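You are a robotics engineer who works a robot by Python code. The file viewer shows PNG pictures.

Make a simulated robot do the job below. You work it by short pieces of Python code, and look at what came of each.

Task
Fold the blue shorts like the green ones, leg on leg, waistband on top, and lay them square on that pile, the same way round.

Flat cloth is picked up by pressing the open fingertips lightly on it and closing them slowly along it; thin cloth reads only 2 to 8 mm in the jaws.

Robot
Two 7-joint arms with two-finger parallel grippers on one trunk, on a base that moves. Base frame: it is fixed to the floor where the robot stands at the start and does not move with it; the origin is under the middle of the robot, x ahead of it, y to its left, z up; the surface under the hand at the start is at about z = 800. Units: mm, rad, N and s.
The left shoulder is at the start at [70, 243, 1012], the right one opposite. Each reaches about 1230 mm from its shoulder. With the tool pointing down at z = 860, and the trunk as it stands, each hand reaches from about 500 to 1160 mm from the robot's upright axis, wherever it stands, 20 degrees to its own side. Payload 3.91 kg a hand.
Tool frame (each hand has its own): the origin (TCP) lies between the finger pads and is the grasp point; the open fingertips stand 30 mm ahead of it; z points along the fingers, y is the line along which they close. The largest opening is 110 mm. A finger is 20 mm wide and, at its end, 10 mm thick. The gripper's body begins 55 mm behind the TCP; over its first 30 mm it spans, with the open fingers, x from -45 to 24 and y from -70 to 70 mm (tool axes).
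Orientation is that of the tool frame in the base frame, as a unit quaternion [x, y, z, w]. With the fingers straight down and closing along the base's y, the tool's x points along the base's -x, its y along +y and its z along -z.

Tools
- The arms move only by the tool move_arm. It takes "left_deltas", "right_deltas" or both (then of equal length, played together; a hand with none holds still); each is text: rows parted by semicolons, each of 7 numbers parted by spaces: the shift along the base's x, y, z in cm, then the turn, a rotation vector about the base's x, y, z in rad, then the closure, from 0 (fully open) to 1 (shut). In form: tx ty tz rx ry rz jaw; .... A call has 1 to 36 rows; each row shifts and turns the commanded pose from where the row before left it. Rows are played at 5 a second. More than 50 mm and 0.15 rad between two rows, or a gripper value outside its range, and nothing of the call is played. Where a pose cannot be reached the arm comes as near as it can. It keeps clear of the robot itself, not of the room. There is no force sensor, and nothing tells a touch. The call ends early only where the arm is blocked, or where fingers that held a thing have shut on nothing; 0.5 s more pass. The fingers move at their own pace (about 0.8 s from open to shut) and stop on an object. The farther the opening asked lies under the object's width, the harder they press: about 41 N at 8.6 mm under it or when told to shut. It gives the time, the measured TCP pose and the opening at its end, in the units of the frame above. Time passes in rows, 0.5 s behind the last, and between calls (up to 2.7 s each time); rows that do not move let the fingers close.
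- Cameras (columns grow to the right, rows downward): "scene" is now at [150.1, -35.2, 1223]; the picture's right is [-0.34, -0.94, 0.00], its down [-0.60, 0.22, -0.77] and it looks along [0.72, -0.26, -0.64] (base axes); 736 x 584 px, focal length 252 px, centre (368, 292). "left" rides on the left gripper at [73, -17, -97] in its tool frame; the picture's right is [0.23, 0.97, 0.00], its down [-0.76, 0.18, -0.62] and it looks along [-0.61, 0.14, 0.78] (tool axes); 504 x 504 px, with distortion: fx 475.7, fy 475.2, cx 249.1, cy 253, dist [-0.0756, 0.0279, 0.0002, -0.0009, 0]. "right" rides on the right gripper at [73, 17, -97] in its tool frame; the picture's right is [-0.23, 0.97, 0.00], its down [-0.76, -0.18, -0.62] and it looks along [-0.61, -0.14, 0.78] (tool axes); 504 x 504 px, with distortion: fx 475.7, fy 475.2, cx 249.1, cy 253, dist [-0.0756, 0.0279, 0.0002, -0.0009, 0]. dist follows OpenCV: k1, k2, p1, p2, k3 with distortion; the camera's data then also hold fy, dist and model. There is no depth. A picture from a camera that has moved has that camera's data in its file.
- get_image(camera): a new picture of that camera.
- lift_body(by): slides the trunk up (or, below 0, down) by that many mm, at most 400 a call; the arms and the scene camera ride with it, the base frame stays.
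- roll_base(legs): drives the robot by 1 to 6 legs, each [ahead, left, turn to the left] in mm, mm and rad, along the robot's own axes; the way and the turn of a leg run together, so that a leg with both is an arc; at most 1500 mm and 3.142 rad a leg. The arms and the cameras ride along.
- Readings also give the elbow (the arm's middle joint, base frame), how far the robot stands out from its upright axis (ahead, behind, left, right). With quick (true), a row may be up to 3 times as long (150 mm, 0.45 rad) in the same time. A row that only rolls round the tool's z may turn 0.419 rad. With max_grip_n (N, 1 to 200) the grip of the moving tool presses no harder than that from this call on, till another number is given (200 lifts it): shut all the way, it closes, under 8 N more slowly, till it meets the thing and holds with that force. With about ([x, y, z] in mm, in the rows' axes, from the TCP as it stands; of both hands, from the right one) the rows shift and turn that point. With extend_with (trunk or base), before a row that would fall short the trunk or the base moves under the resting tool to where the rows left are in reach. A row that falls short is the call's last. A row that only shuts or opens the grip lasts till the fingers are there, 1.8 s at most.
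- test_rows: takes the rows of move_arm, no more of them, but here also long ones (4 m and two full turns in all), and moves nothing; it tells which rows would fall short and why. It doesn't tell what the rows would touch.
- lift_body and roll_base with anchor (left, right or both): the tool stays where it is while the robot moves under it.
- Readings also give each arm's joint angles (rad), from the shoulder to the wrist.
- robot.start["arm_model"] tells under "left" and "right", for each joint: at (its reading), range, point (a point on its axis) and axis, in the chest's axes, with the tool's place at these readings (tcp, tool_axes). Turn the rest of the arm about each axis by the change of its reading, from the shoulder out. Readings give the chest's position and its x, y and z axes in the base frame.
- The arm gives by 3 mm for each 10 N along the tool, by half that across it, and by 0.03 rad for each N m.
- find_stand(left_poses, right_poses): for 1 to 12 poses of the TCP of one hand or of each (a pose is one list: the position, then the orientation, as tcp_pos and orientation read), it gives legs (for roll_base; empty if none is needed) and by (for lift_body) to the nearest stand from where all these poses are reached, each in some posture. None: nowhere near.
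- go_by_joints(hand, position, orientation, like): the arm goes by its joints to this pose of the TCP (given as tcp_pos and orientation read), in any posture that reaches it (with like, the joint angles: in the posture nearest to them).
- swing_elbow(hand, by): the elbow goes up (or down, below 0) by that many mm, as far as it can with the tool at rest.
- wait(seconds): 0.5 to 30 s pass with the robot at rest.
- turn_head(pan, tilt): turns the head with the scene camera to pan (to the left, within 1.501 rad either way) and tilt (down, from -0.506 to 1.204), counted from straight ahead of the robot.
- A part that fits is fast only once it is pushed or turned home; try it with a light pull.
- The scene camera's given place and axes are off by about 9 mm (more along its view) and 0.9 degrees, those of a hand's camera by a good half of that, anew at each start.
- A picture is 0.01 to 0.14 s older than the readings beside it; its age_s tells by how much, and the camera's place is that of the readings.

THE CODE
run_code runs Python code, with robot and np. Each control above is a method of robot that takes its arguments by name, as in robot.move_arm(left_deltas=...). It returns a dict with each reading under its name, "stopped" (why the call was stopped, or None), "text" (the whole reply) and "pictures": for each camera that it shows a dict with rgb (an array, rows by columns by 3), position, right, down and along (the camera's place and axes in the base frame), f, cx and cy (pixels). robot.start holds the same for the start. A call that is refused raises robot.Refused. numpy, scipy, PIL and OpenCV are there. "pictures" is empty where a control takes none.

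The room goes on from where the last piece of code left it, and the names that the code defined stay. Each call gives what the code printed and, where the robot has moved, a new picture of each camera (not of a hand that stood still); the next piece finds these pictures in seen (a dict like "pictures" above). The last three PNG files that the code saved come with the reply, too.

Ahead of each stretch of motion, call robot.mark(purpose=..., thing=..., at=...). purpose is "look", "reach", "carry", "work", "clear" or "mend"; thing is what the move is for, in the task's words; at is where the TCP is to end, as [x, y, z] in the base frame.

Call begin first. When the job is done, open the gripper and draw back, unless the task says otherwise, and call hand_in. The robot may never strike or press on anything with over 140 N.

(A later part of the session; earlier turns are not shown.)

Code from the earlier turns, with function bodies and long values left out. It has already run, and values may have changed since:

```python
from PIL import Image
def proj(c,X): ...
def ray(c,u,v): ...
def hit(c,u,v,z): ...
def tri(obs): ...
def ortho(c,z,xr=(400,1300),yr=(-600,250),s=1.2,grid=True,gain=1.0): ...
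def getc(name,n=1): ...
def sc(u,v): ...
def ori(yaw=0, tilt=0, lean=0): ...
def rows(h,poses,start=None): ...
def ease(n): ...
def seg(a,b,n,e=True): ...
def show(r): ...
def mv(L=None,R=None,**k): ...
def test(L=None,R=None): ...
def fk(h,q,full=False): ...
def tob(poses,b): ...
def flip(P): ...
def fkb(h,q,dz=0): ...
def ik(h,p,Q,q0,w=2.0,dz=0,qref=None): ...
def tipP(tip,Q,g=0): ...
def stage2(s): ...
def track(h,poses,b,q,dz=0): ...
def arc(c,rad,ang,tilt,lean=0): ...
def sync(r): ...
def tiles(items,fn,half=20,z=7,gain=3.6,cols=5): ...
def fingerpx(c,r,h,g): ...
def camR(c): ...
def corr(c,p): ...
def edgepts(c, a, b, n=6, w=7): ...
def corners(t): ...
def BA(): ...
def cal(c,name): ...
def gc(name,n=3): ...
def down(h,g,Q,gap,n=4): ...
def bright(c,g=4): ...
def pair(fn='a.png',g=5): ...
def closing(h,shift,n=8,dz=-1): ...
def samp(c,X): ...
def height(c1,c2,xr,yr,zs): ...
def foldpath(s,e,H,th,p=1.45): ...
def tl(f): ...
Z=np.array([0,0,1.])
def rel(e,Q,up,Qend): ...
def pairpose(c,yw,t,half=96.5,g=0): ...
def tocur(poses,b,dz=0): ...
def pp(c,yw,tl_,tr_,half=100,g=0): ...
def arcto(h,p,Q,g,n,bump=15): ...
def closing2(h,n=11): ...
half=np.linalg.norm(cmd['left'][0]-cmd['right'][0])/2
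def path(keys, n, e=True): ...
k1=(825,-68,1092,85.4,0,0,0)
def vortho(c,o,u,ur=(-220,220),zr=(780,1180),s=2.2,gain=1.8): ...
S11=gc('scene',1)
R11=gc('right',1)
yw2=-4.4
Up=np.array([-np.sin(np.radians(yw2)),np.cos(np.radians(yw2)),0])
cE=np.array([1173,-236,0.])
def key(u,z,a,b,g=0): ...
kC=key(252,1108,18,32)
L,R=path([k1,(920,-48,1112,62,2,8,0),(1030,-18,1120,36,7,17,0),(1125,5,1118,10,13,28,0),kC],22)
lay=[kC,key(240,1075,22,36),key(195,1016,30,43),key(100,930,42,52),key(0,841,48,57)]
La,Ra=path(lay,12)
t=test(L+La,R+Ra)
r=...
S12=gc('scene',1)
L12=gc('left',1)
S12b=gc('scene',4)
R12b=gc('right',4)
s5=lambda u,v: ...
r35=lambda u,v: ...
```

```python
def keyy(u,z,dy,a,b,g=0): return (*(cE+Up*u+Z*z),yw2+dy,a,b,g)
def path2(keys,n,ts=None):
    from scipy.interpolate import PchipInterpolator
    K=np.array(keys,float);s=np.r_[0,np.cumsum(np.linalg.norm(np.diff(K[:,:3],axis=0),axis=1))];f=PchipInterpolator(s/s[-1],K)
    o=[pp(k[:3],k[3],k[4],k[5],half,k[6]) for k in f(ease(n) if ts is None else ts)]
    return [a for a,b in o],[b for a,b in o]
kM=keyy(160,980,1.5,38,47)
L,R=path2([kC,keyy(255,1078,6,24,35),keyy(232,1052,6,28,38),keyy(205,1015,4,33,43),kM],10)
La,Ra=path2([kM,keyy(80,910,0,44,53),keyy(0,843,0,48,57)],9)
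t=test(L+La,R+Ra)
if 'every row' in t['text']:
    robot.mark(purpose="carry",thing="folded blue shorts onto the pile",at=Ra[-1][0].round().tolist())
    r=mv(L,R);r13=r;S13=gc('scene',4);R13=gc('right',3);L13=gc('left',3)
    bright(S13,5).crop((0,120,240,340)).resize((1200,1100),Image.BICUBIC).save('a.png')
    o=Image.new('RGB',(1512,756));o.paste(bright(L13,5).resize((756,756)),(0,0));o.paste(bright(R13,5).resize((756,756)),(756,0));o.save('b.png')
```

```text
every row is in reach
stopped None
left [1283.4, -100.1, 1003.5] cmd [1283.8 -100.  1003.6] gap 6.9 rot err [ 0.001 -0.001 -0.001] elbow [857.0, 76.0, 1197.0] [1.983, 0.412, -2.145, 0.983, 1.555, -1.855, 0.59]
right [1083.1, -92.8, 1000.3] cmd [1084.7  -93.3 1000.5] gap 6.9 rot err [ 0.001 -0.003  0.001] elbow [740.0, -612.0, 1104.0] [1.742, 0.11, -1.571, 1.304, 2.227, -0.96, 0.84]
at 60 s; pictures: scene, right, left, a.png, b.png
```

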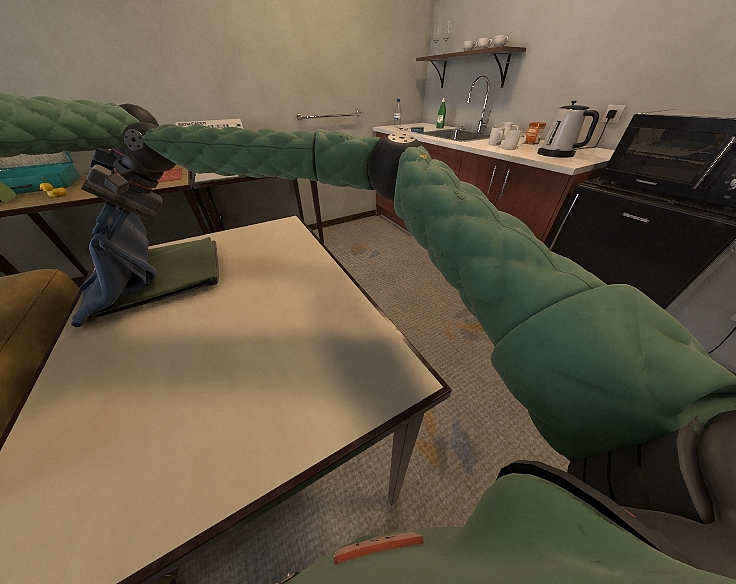

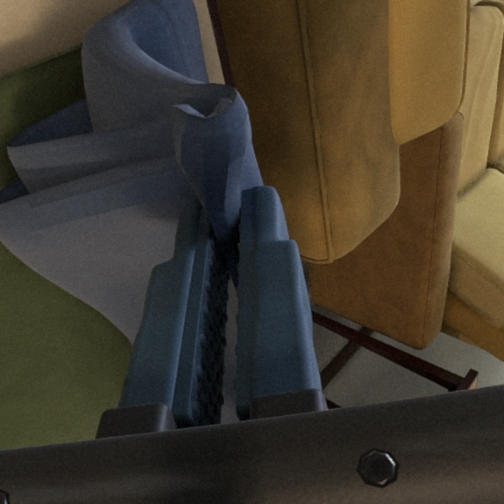

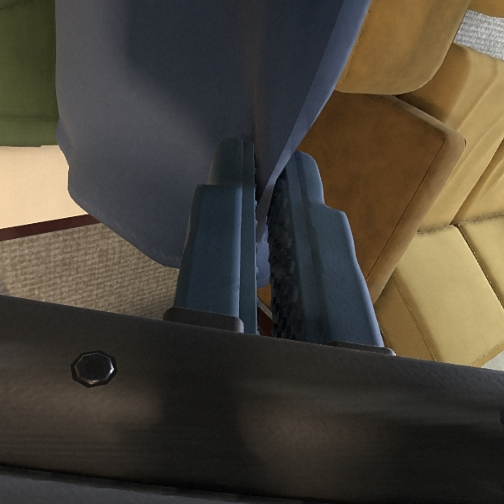

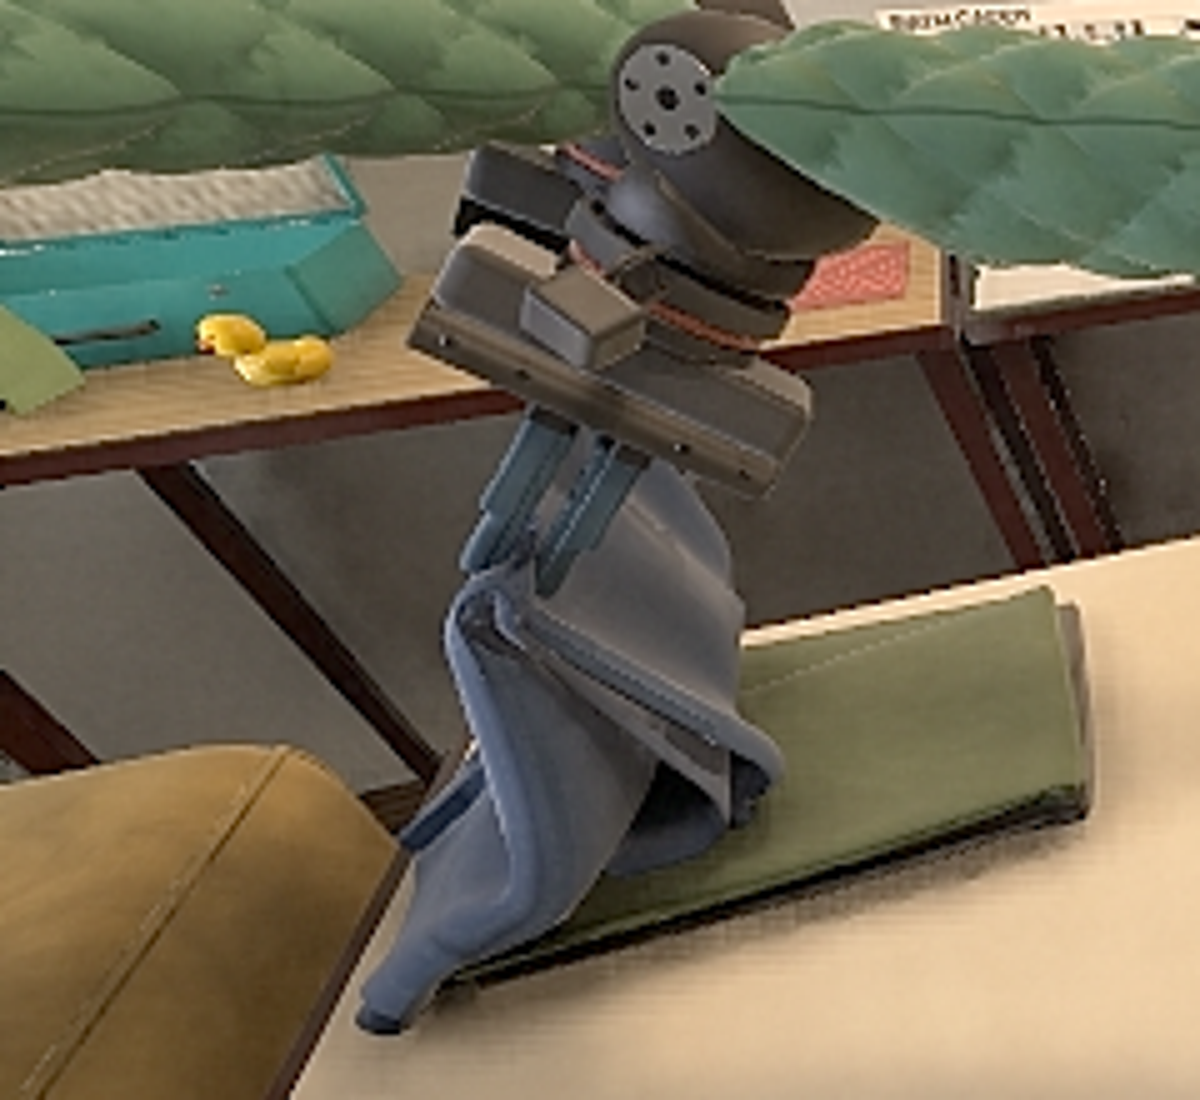

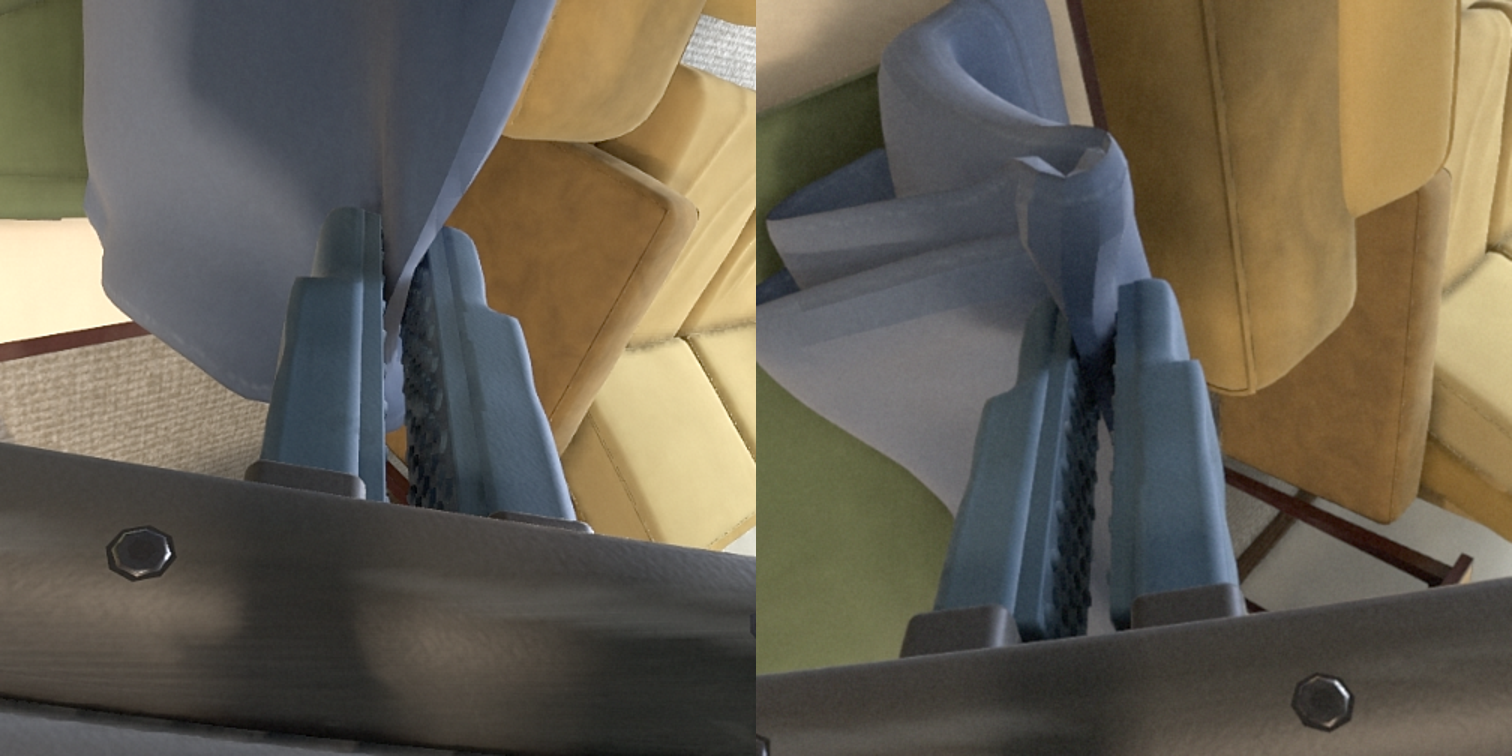

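```python
for nm,p,z in[('waist near',(380,1033),802),('waist near top',(362,995),825),('waist far',(405,850),810),('waist far2',(400,835),825),('hem end',(612,873),823),('hem heel',(725,825),823),('hem heel2',(750,820),823)]: print(nm,hit(S13,*s5(*p),z).round())
print(tri([(S13,*s5(722,815)),(R13,8,147)]))
bright(S13,6).crop((65,220,175,335)).resize((1100,1150),Image.LANCZOS).save('a.png')
ortho(R13,823,xr=(950,1420),yr=(-220,150),s=2,gain=2).save('b.png')
```

```text
waist near [1056.   65.  802.]
waist near top [1053.   58.  825.]
waist far [1212.   72.  810.]
waist far2 [1198.   63.  825.]
hem end [1099.  -29.  823.]
hem heel [1114.  -75.  823.]
hem heel2 [1112.  -86.  823.]
(array([1071.16195653,  -86.93103606,  850.90111198]), [array([-0.3,  0.1]), array([-0.9,  0.6])])
at 60 s; pictures: a.png, b.png
```

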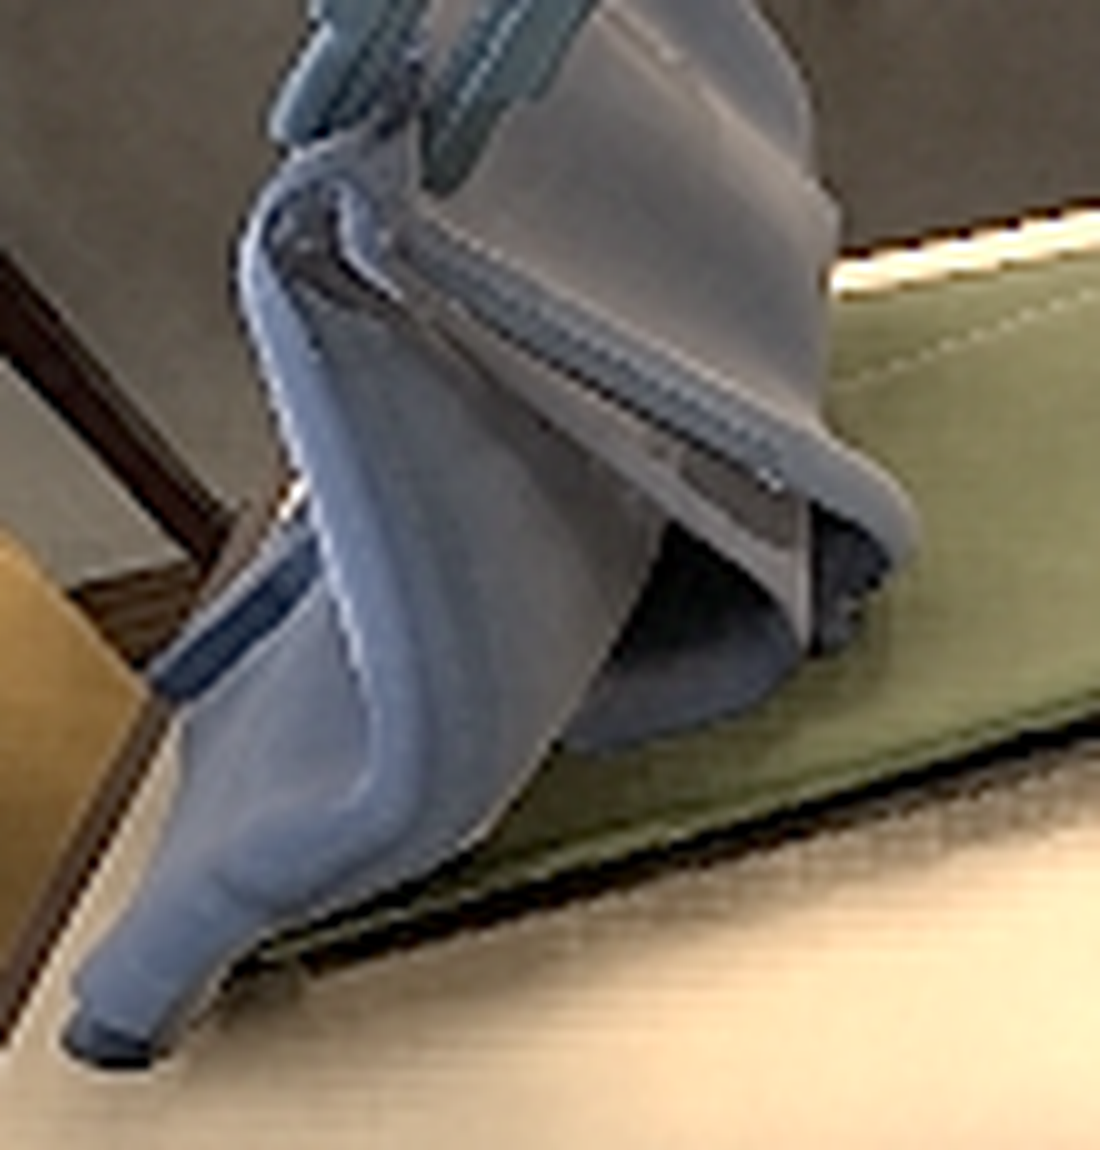

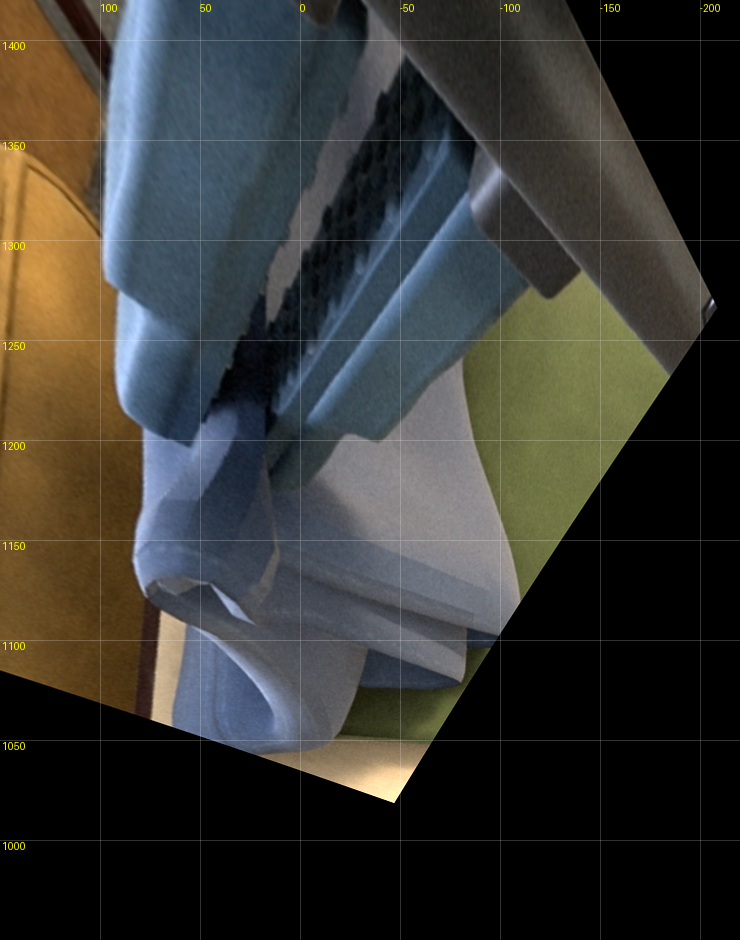

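```python
kN=keyy(10,852,0,48,56)
L,R=path2([kM,keyy(110,933,0.5,42,51),keyy(55,882,0,46,54),kN],10)
t=test(L,R)
if 'every row' in t['text']:
    r=mv(L,R);r14=r;S14=gc('scene',4);R14=gc('right',3);L14=gc('left',3)
    bright(S14,5).crop((60,180,300,350)).resize((1440,1020),Image.BICUBIC).save('a.png')
    ortho(S14,832,xr=(950,1420),yr=(-320,150),s=2,gain=1.7).save('b.png')
    ortho(R14,830,xr=(950,1420),yr=(-320,150),s=2,gain=2).save('c.png')
```

```text
every row is in reach
stopped None
left [1270.4, -257.5, 872.1] cmd [1271.3 -255.9  872.1] gap 6.9 rot err [ 0.003 -0.004  0.001] elbow [877.0, -72.0, 1113.0] [1.799, 0.148, -2.19, 0.819, 1.506, -1.874, 0.691]
right [1070.3, -244.3, 869.2] cmd [1072.6 -243.2  868.8] gap 6.9 rot err [-0.003 -0.002 -0.001] elbow [686.0, -746.0, 985.0] [1.517, 0.379, -1.536, 1.478, 2.232, -0.852, 0.639]
at 62 s; pictures: scene, right, left, a.png, b.png, c.png
```

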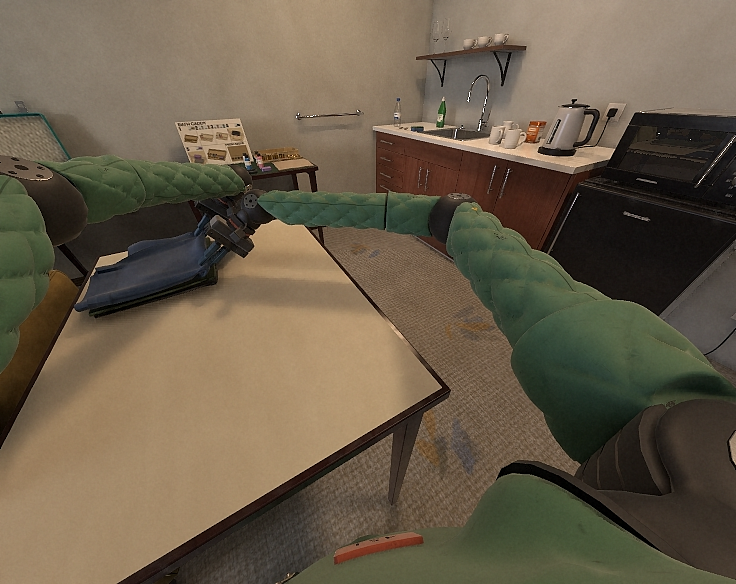

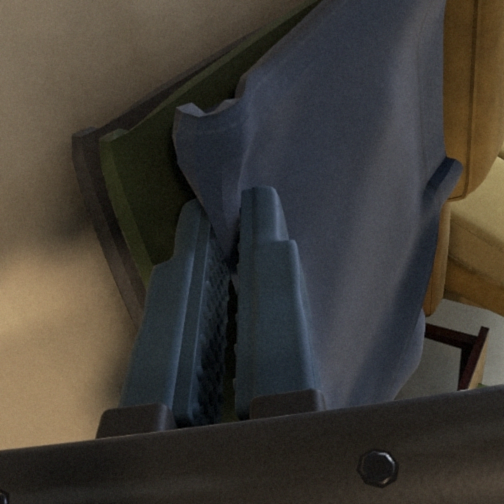

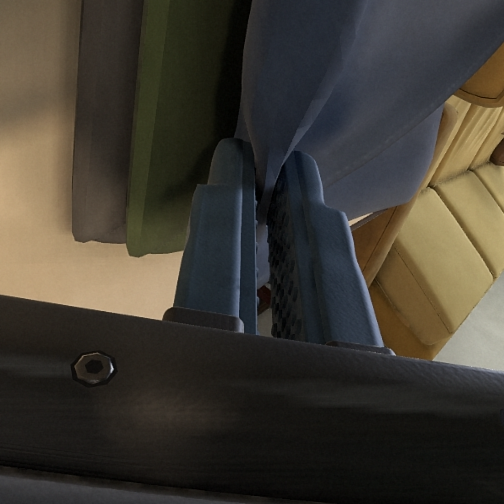

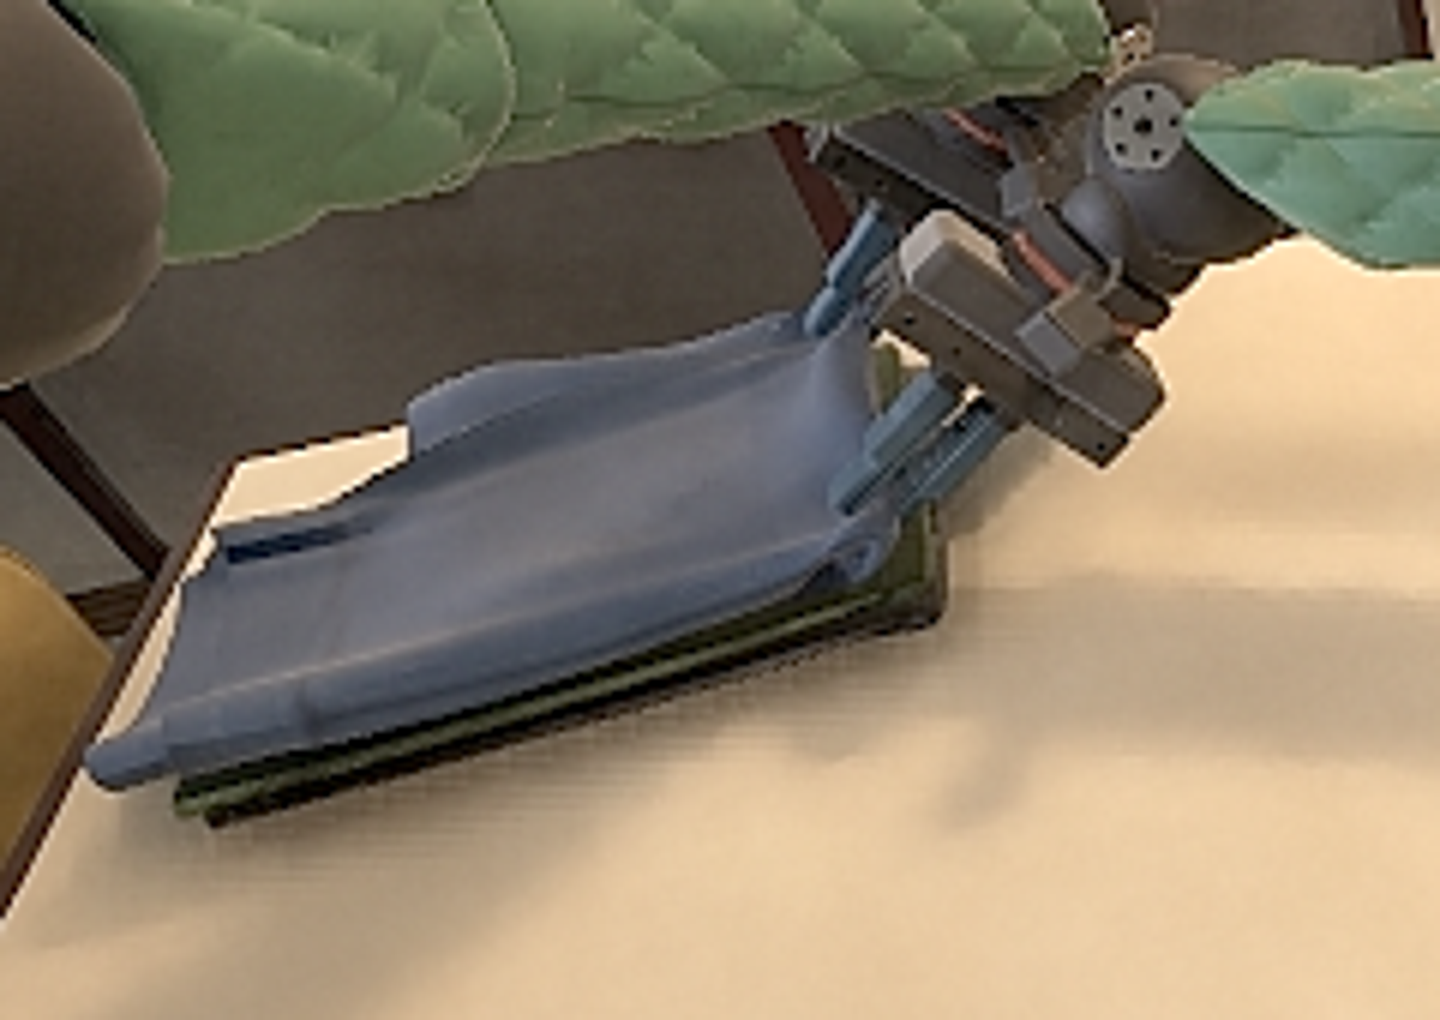

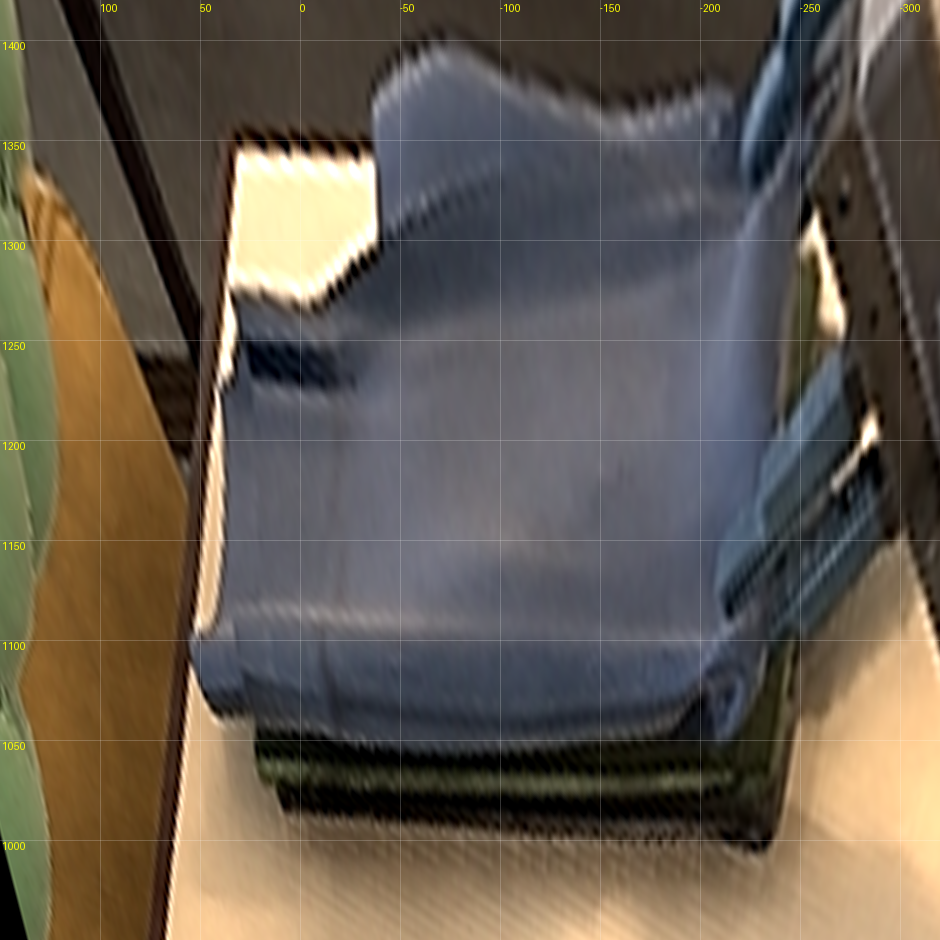

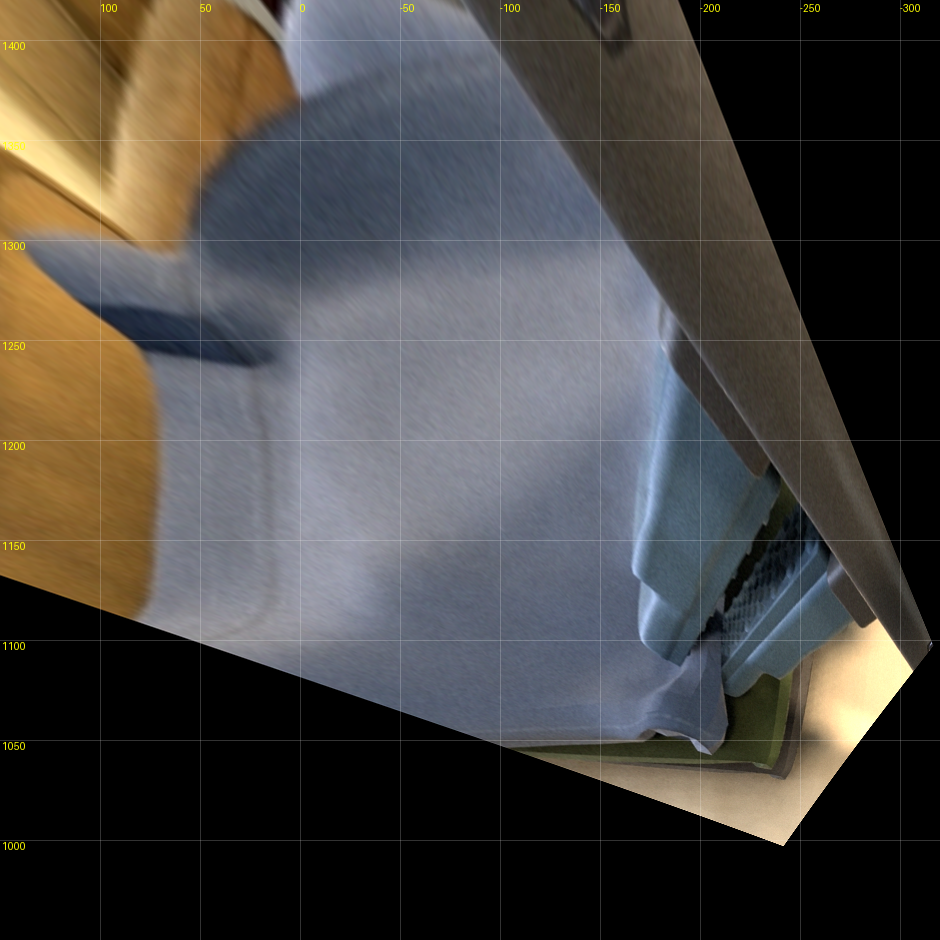

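```python
kE=keyy(-5,843,0,49,56)
L,R=path2([kN,kE],3)
robot.mark(purpose="carry",thing="folded blue shorts onto the pile",at=R[-1][0].round().tolist())
t=test(L,R)
if 'every row' in t['text']:
    r=mv(L,R);S15=gc('scene',4);R15=gc('right',3);L15=gc('left',3)
    bright(S15,5).crop((60,180,300,350)).resize((1440,1020),Image.BICUBIC).save('a.png')
    ortho(S15,835,xr=(950,1420),yr=(-320,150),s=2,gain=1.7).save('b.png')
    o=Image.new('RGB',(1512,756));o.paste(bright(L15,5).resize((756,756)),(0,0));o.paste(bright(R15,5).resize((756,756)),(756,0));o.save('c.png')
```

```text
every row is in reach
stopped None
left [1269.4, -272.4, 863.5] cmd [1270.2 -271.2  862.7] gap 6.9 rot err [ 0.006 -0.002 -0.005] elbow [876.0, -91.0, 1101.0] [1.777, 0.113, -2.192, 0.777, 1.492, -1.883, 0.679]
right [1069.3, -258.7, 861.0] cmd [1071.4 -258.1  859.8] gap 6.9 rot err [-0.    -0.002 -0.001] elbow [680.0, -754.0, 976.0] [1.499, 0.398, -1.527, 1.482, 2.232, -0.862, 0.62]
at 63 s; pictures: scene, right, left, a.png, b.png, c.png
```

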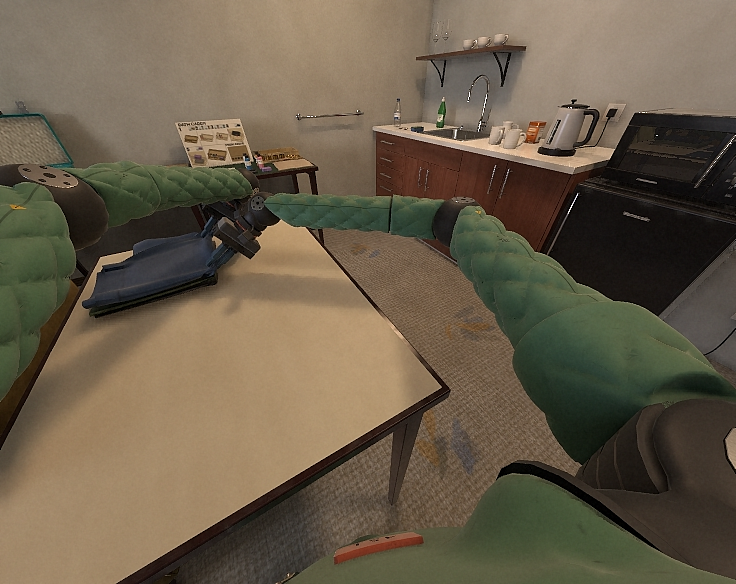

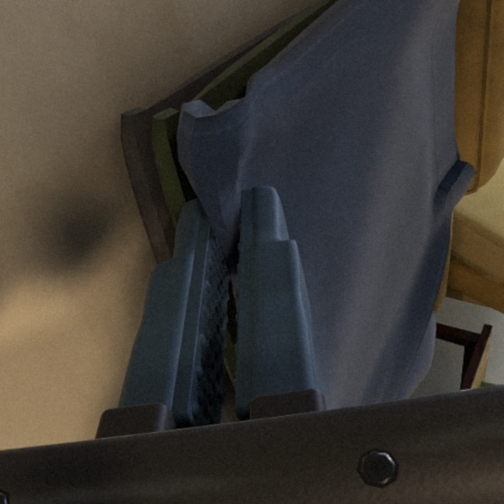

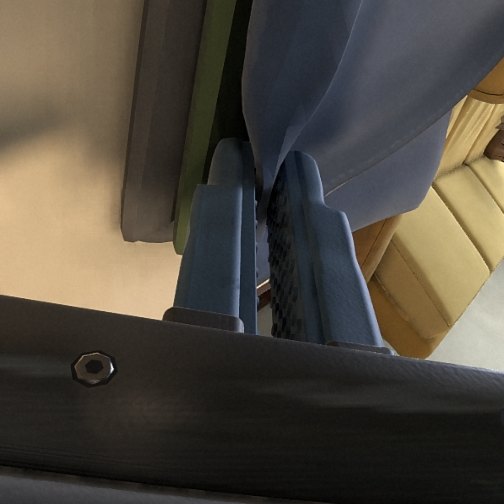

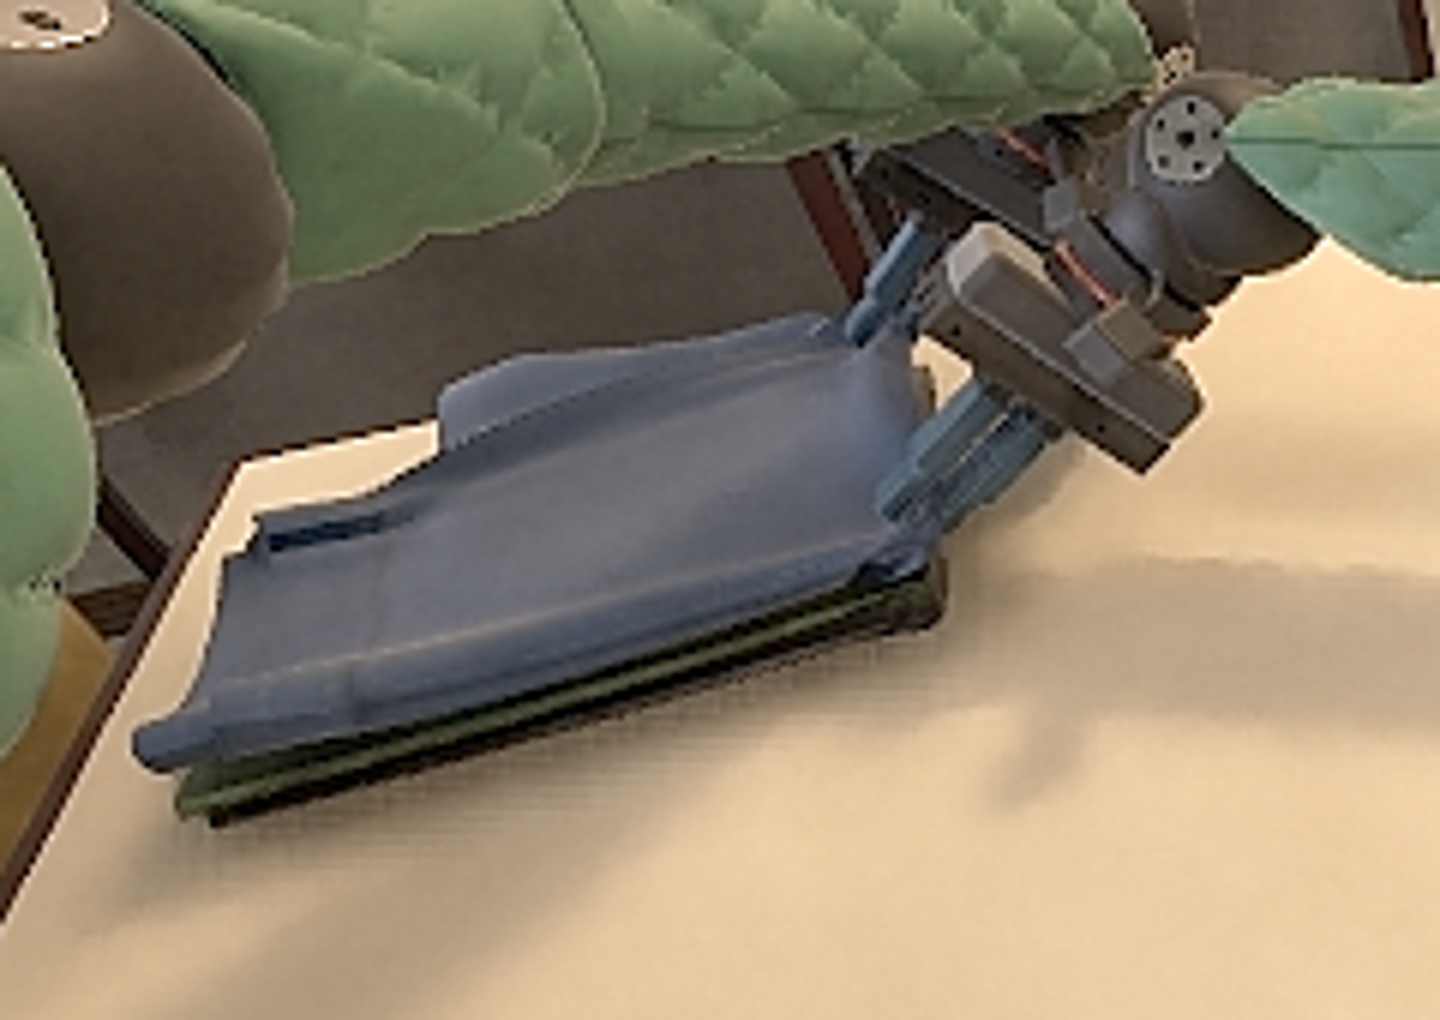

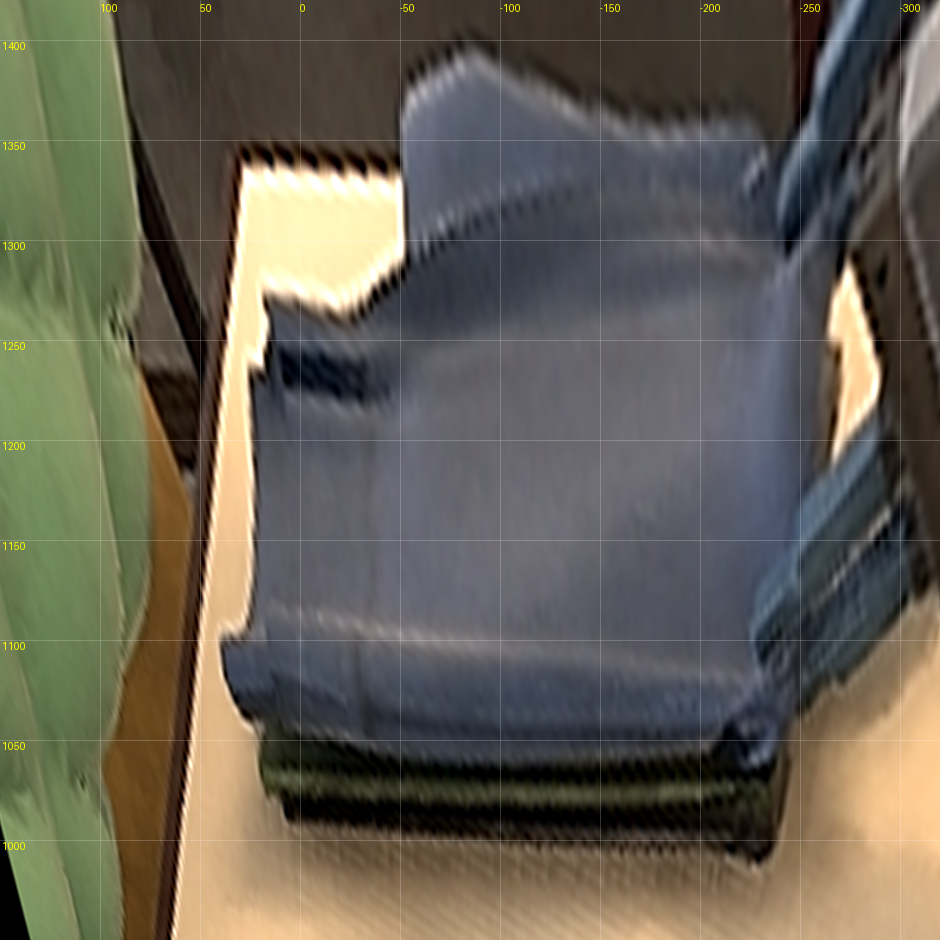

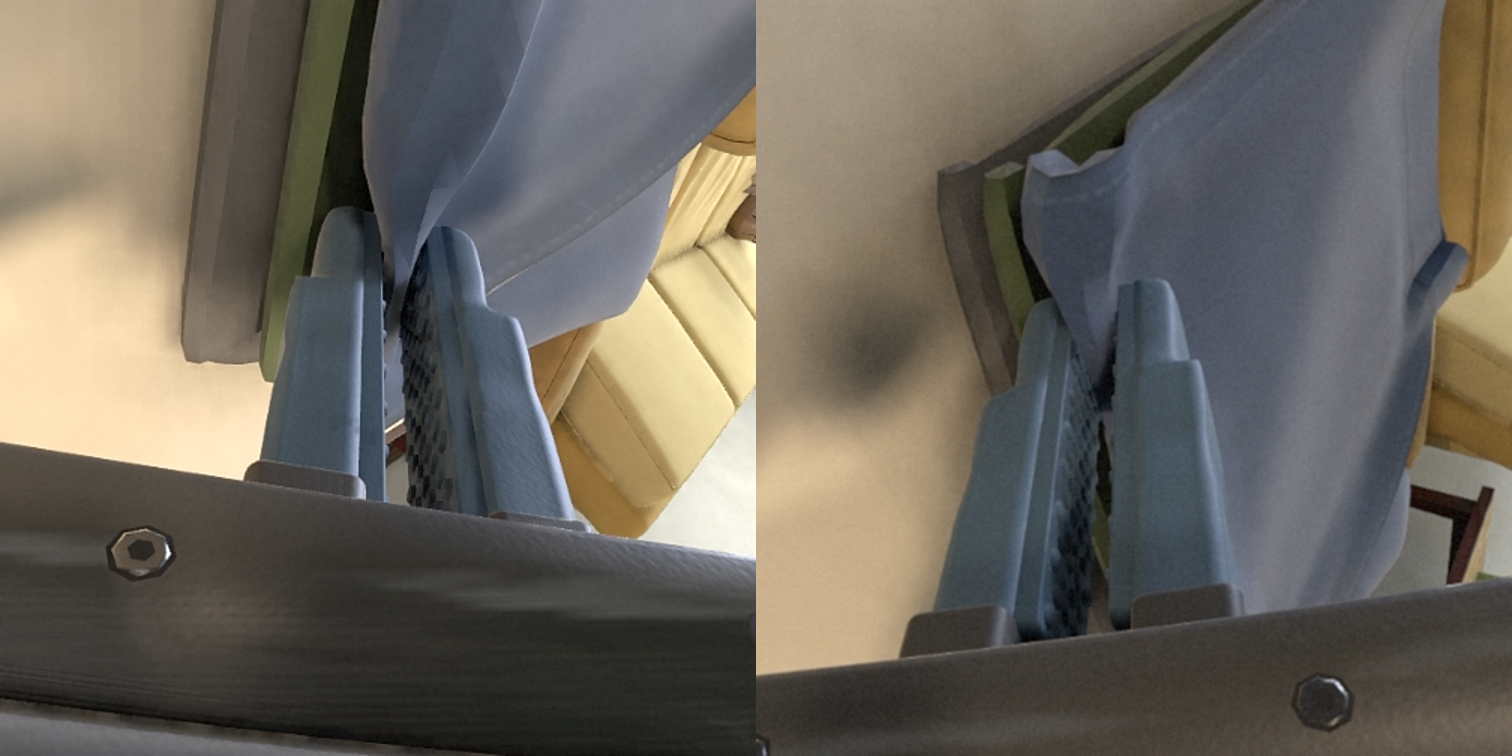

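```python
ks=[keyy(-5,845,0,49,56,18),keyy(-6,847,0,49,56,30),keyy(-8,848,0,49,56,30),keyy(-18,851,0,47,55,30),keyy(-32,856,0,44,53,30),keyy(-48,868,0,40,50,36)]
o=[pp(k[:3],k[3],k[4],k[5],half,k[6]) for k in ks];L=[a for a,b in o];R=[b for a,b in o]
L+=seg(L[-1],[np.array([1215,-290,1075.]),ori(yw2,27),100],7);R+=seg(R[-1],[np.array([1005,-315,1065.]),ori(yw2,35),100],7)
t=test(L,R)
if 'every row' in t['text']:
    robot.mark(purpose="clear",thing="folded blue shorts on the pile",at=R[-1][0].round().tolist())
    r=mv(L,R);S16=gc('scene',5);R16=gc('right',4);L16=gc('left',4)
    bright(S16,5).crop((60,180,300,350)).resize((1440,1020),Image.BICUBIC).save('a.png')
    ortho(R16,835,xr=(950,1420),yr=(-320,150),s=2,gain=1.9).save('b.png')
    o=Image.new('RGB',(1512,756));o.paste(bright(L16,5).resize((756,756)),(0,0));o.paste(bright(R16,5).resize((756,756)),(756,0));o.save('c.png')
```

```text
every row is in reach
stopped None
left [1213.4, -290.2, 1075.4] cmd [1215. -290. 1075.] gap 99.7 rot err [ 0.004 -0.004 -0.002] elbow [850.0, -8.0, 1224.0] [2.009, 0.258, -1.967, 0.962, 1.717, -1.922, 0.74]
right [1002.6, -314.7, 1065.5] cmd [1005. -315. 1065.] gap 99.7 rot err [ 0.001 -0.004 -0.002] elbow [636.0, -778.0, 1166.0] [1.885, 0.464, -1.597, 1.588, 2.208, -1.176, 0.901]
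at 67 s; pictures: scene, right, left, a.png, b.png, c.png
```

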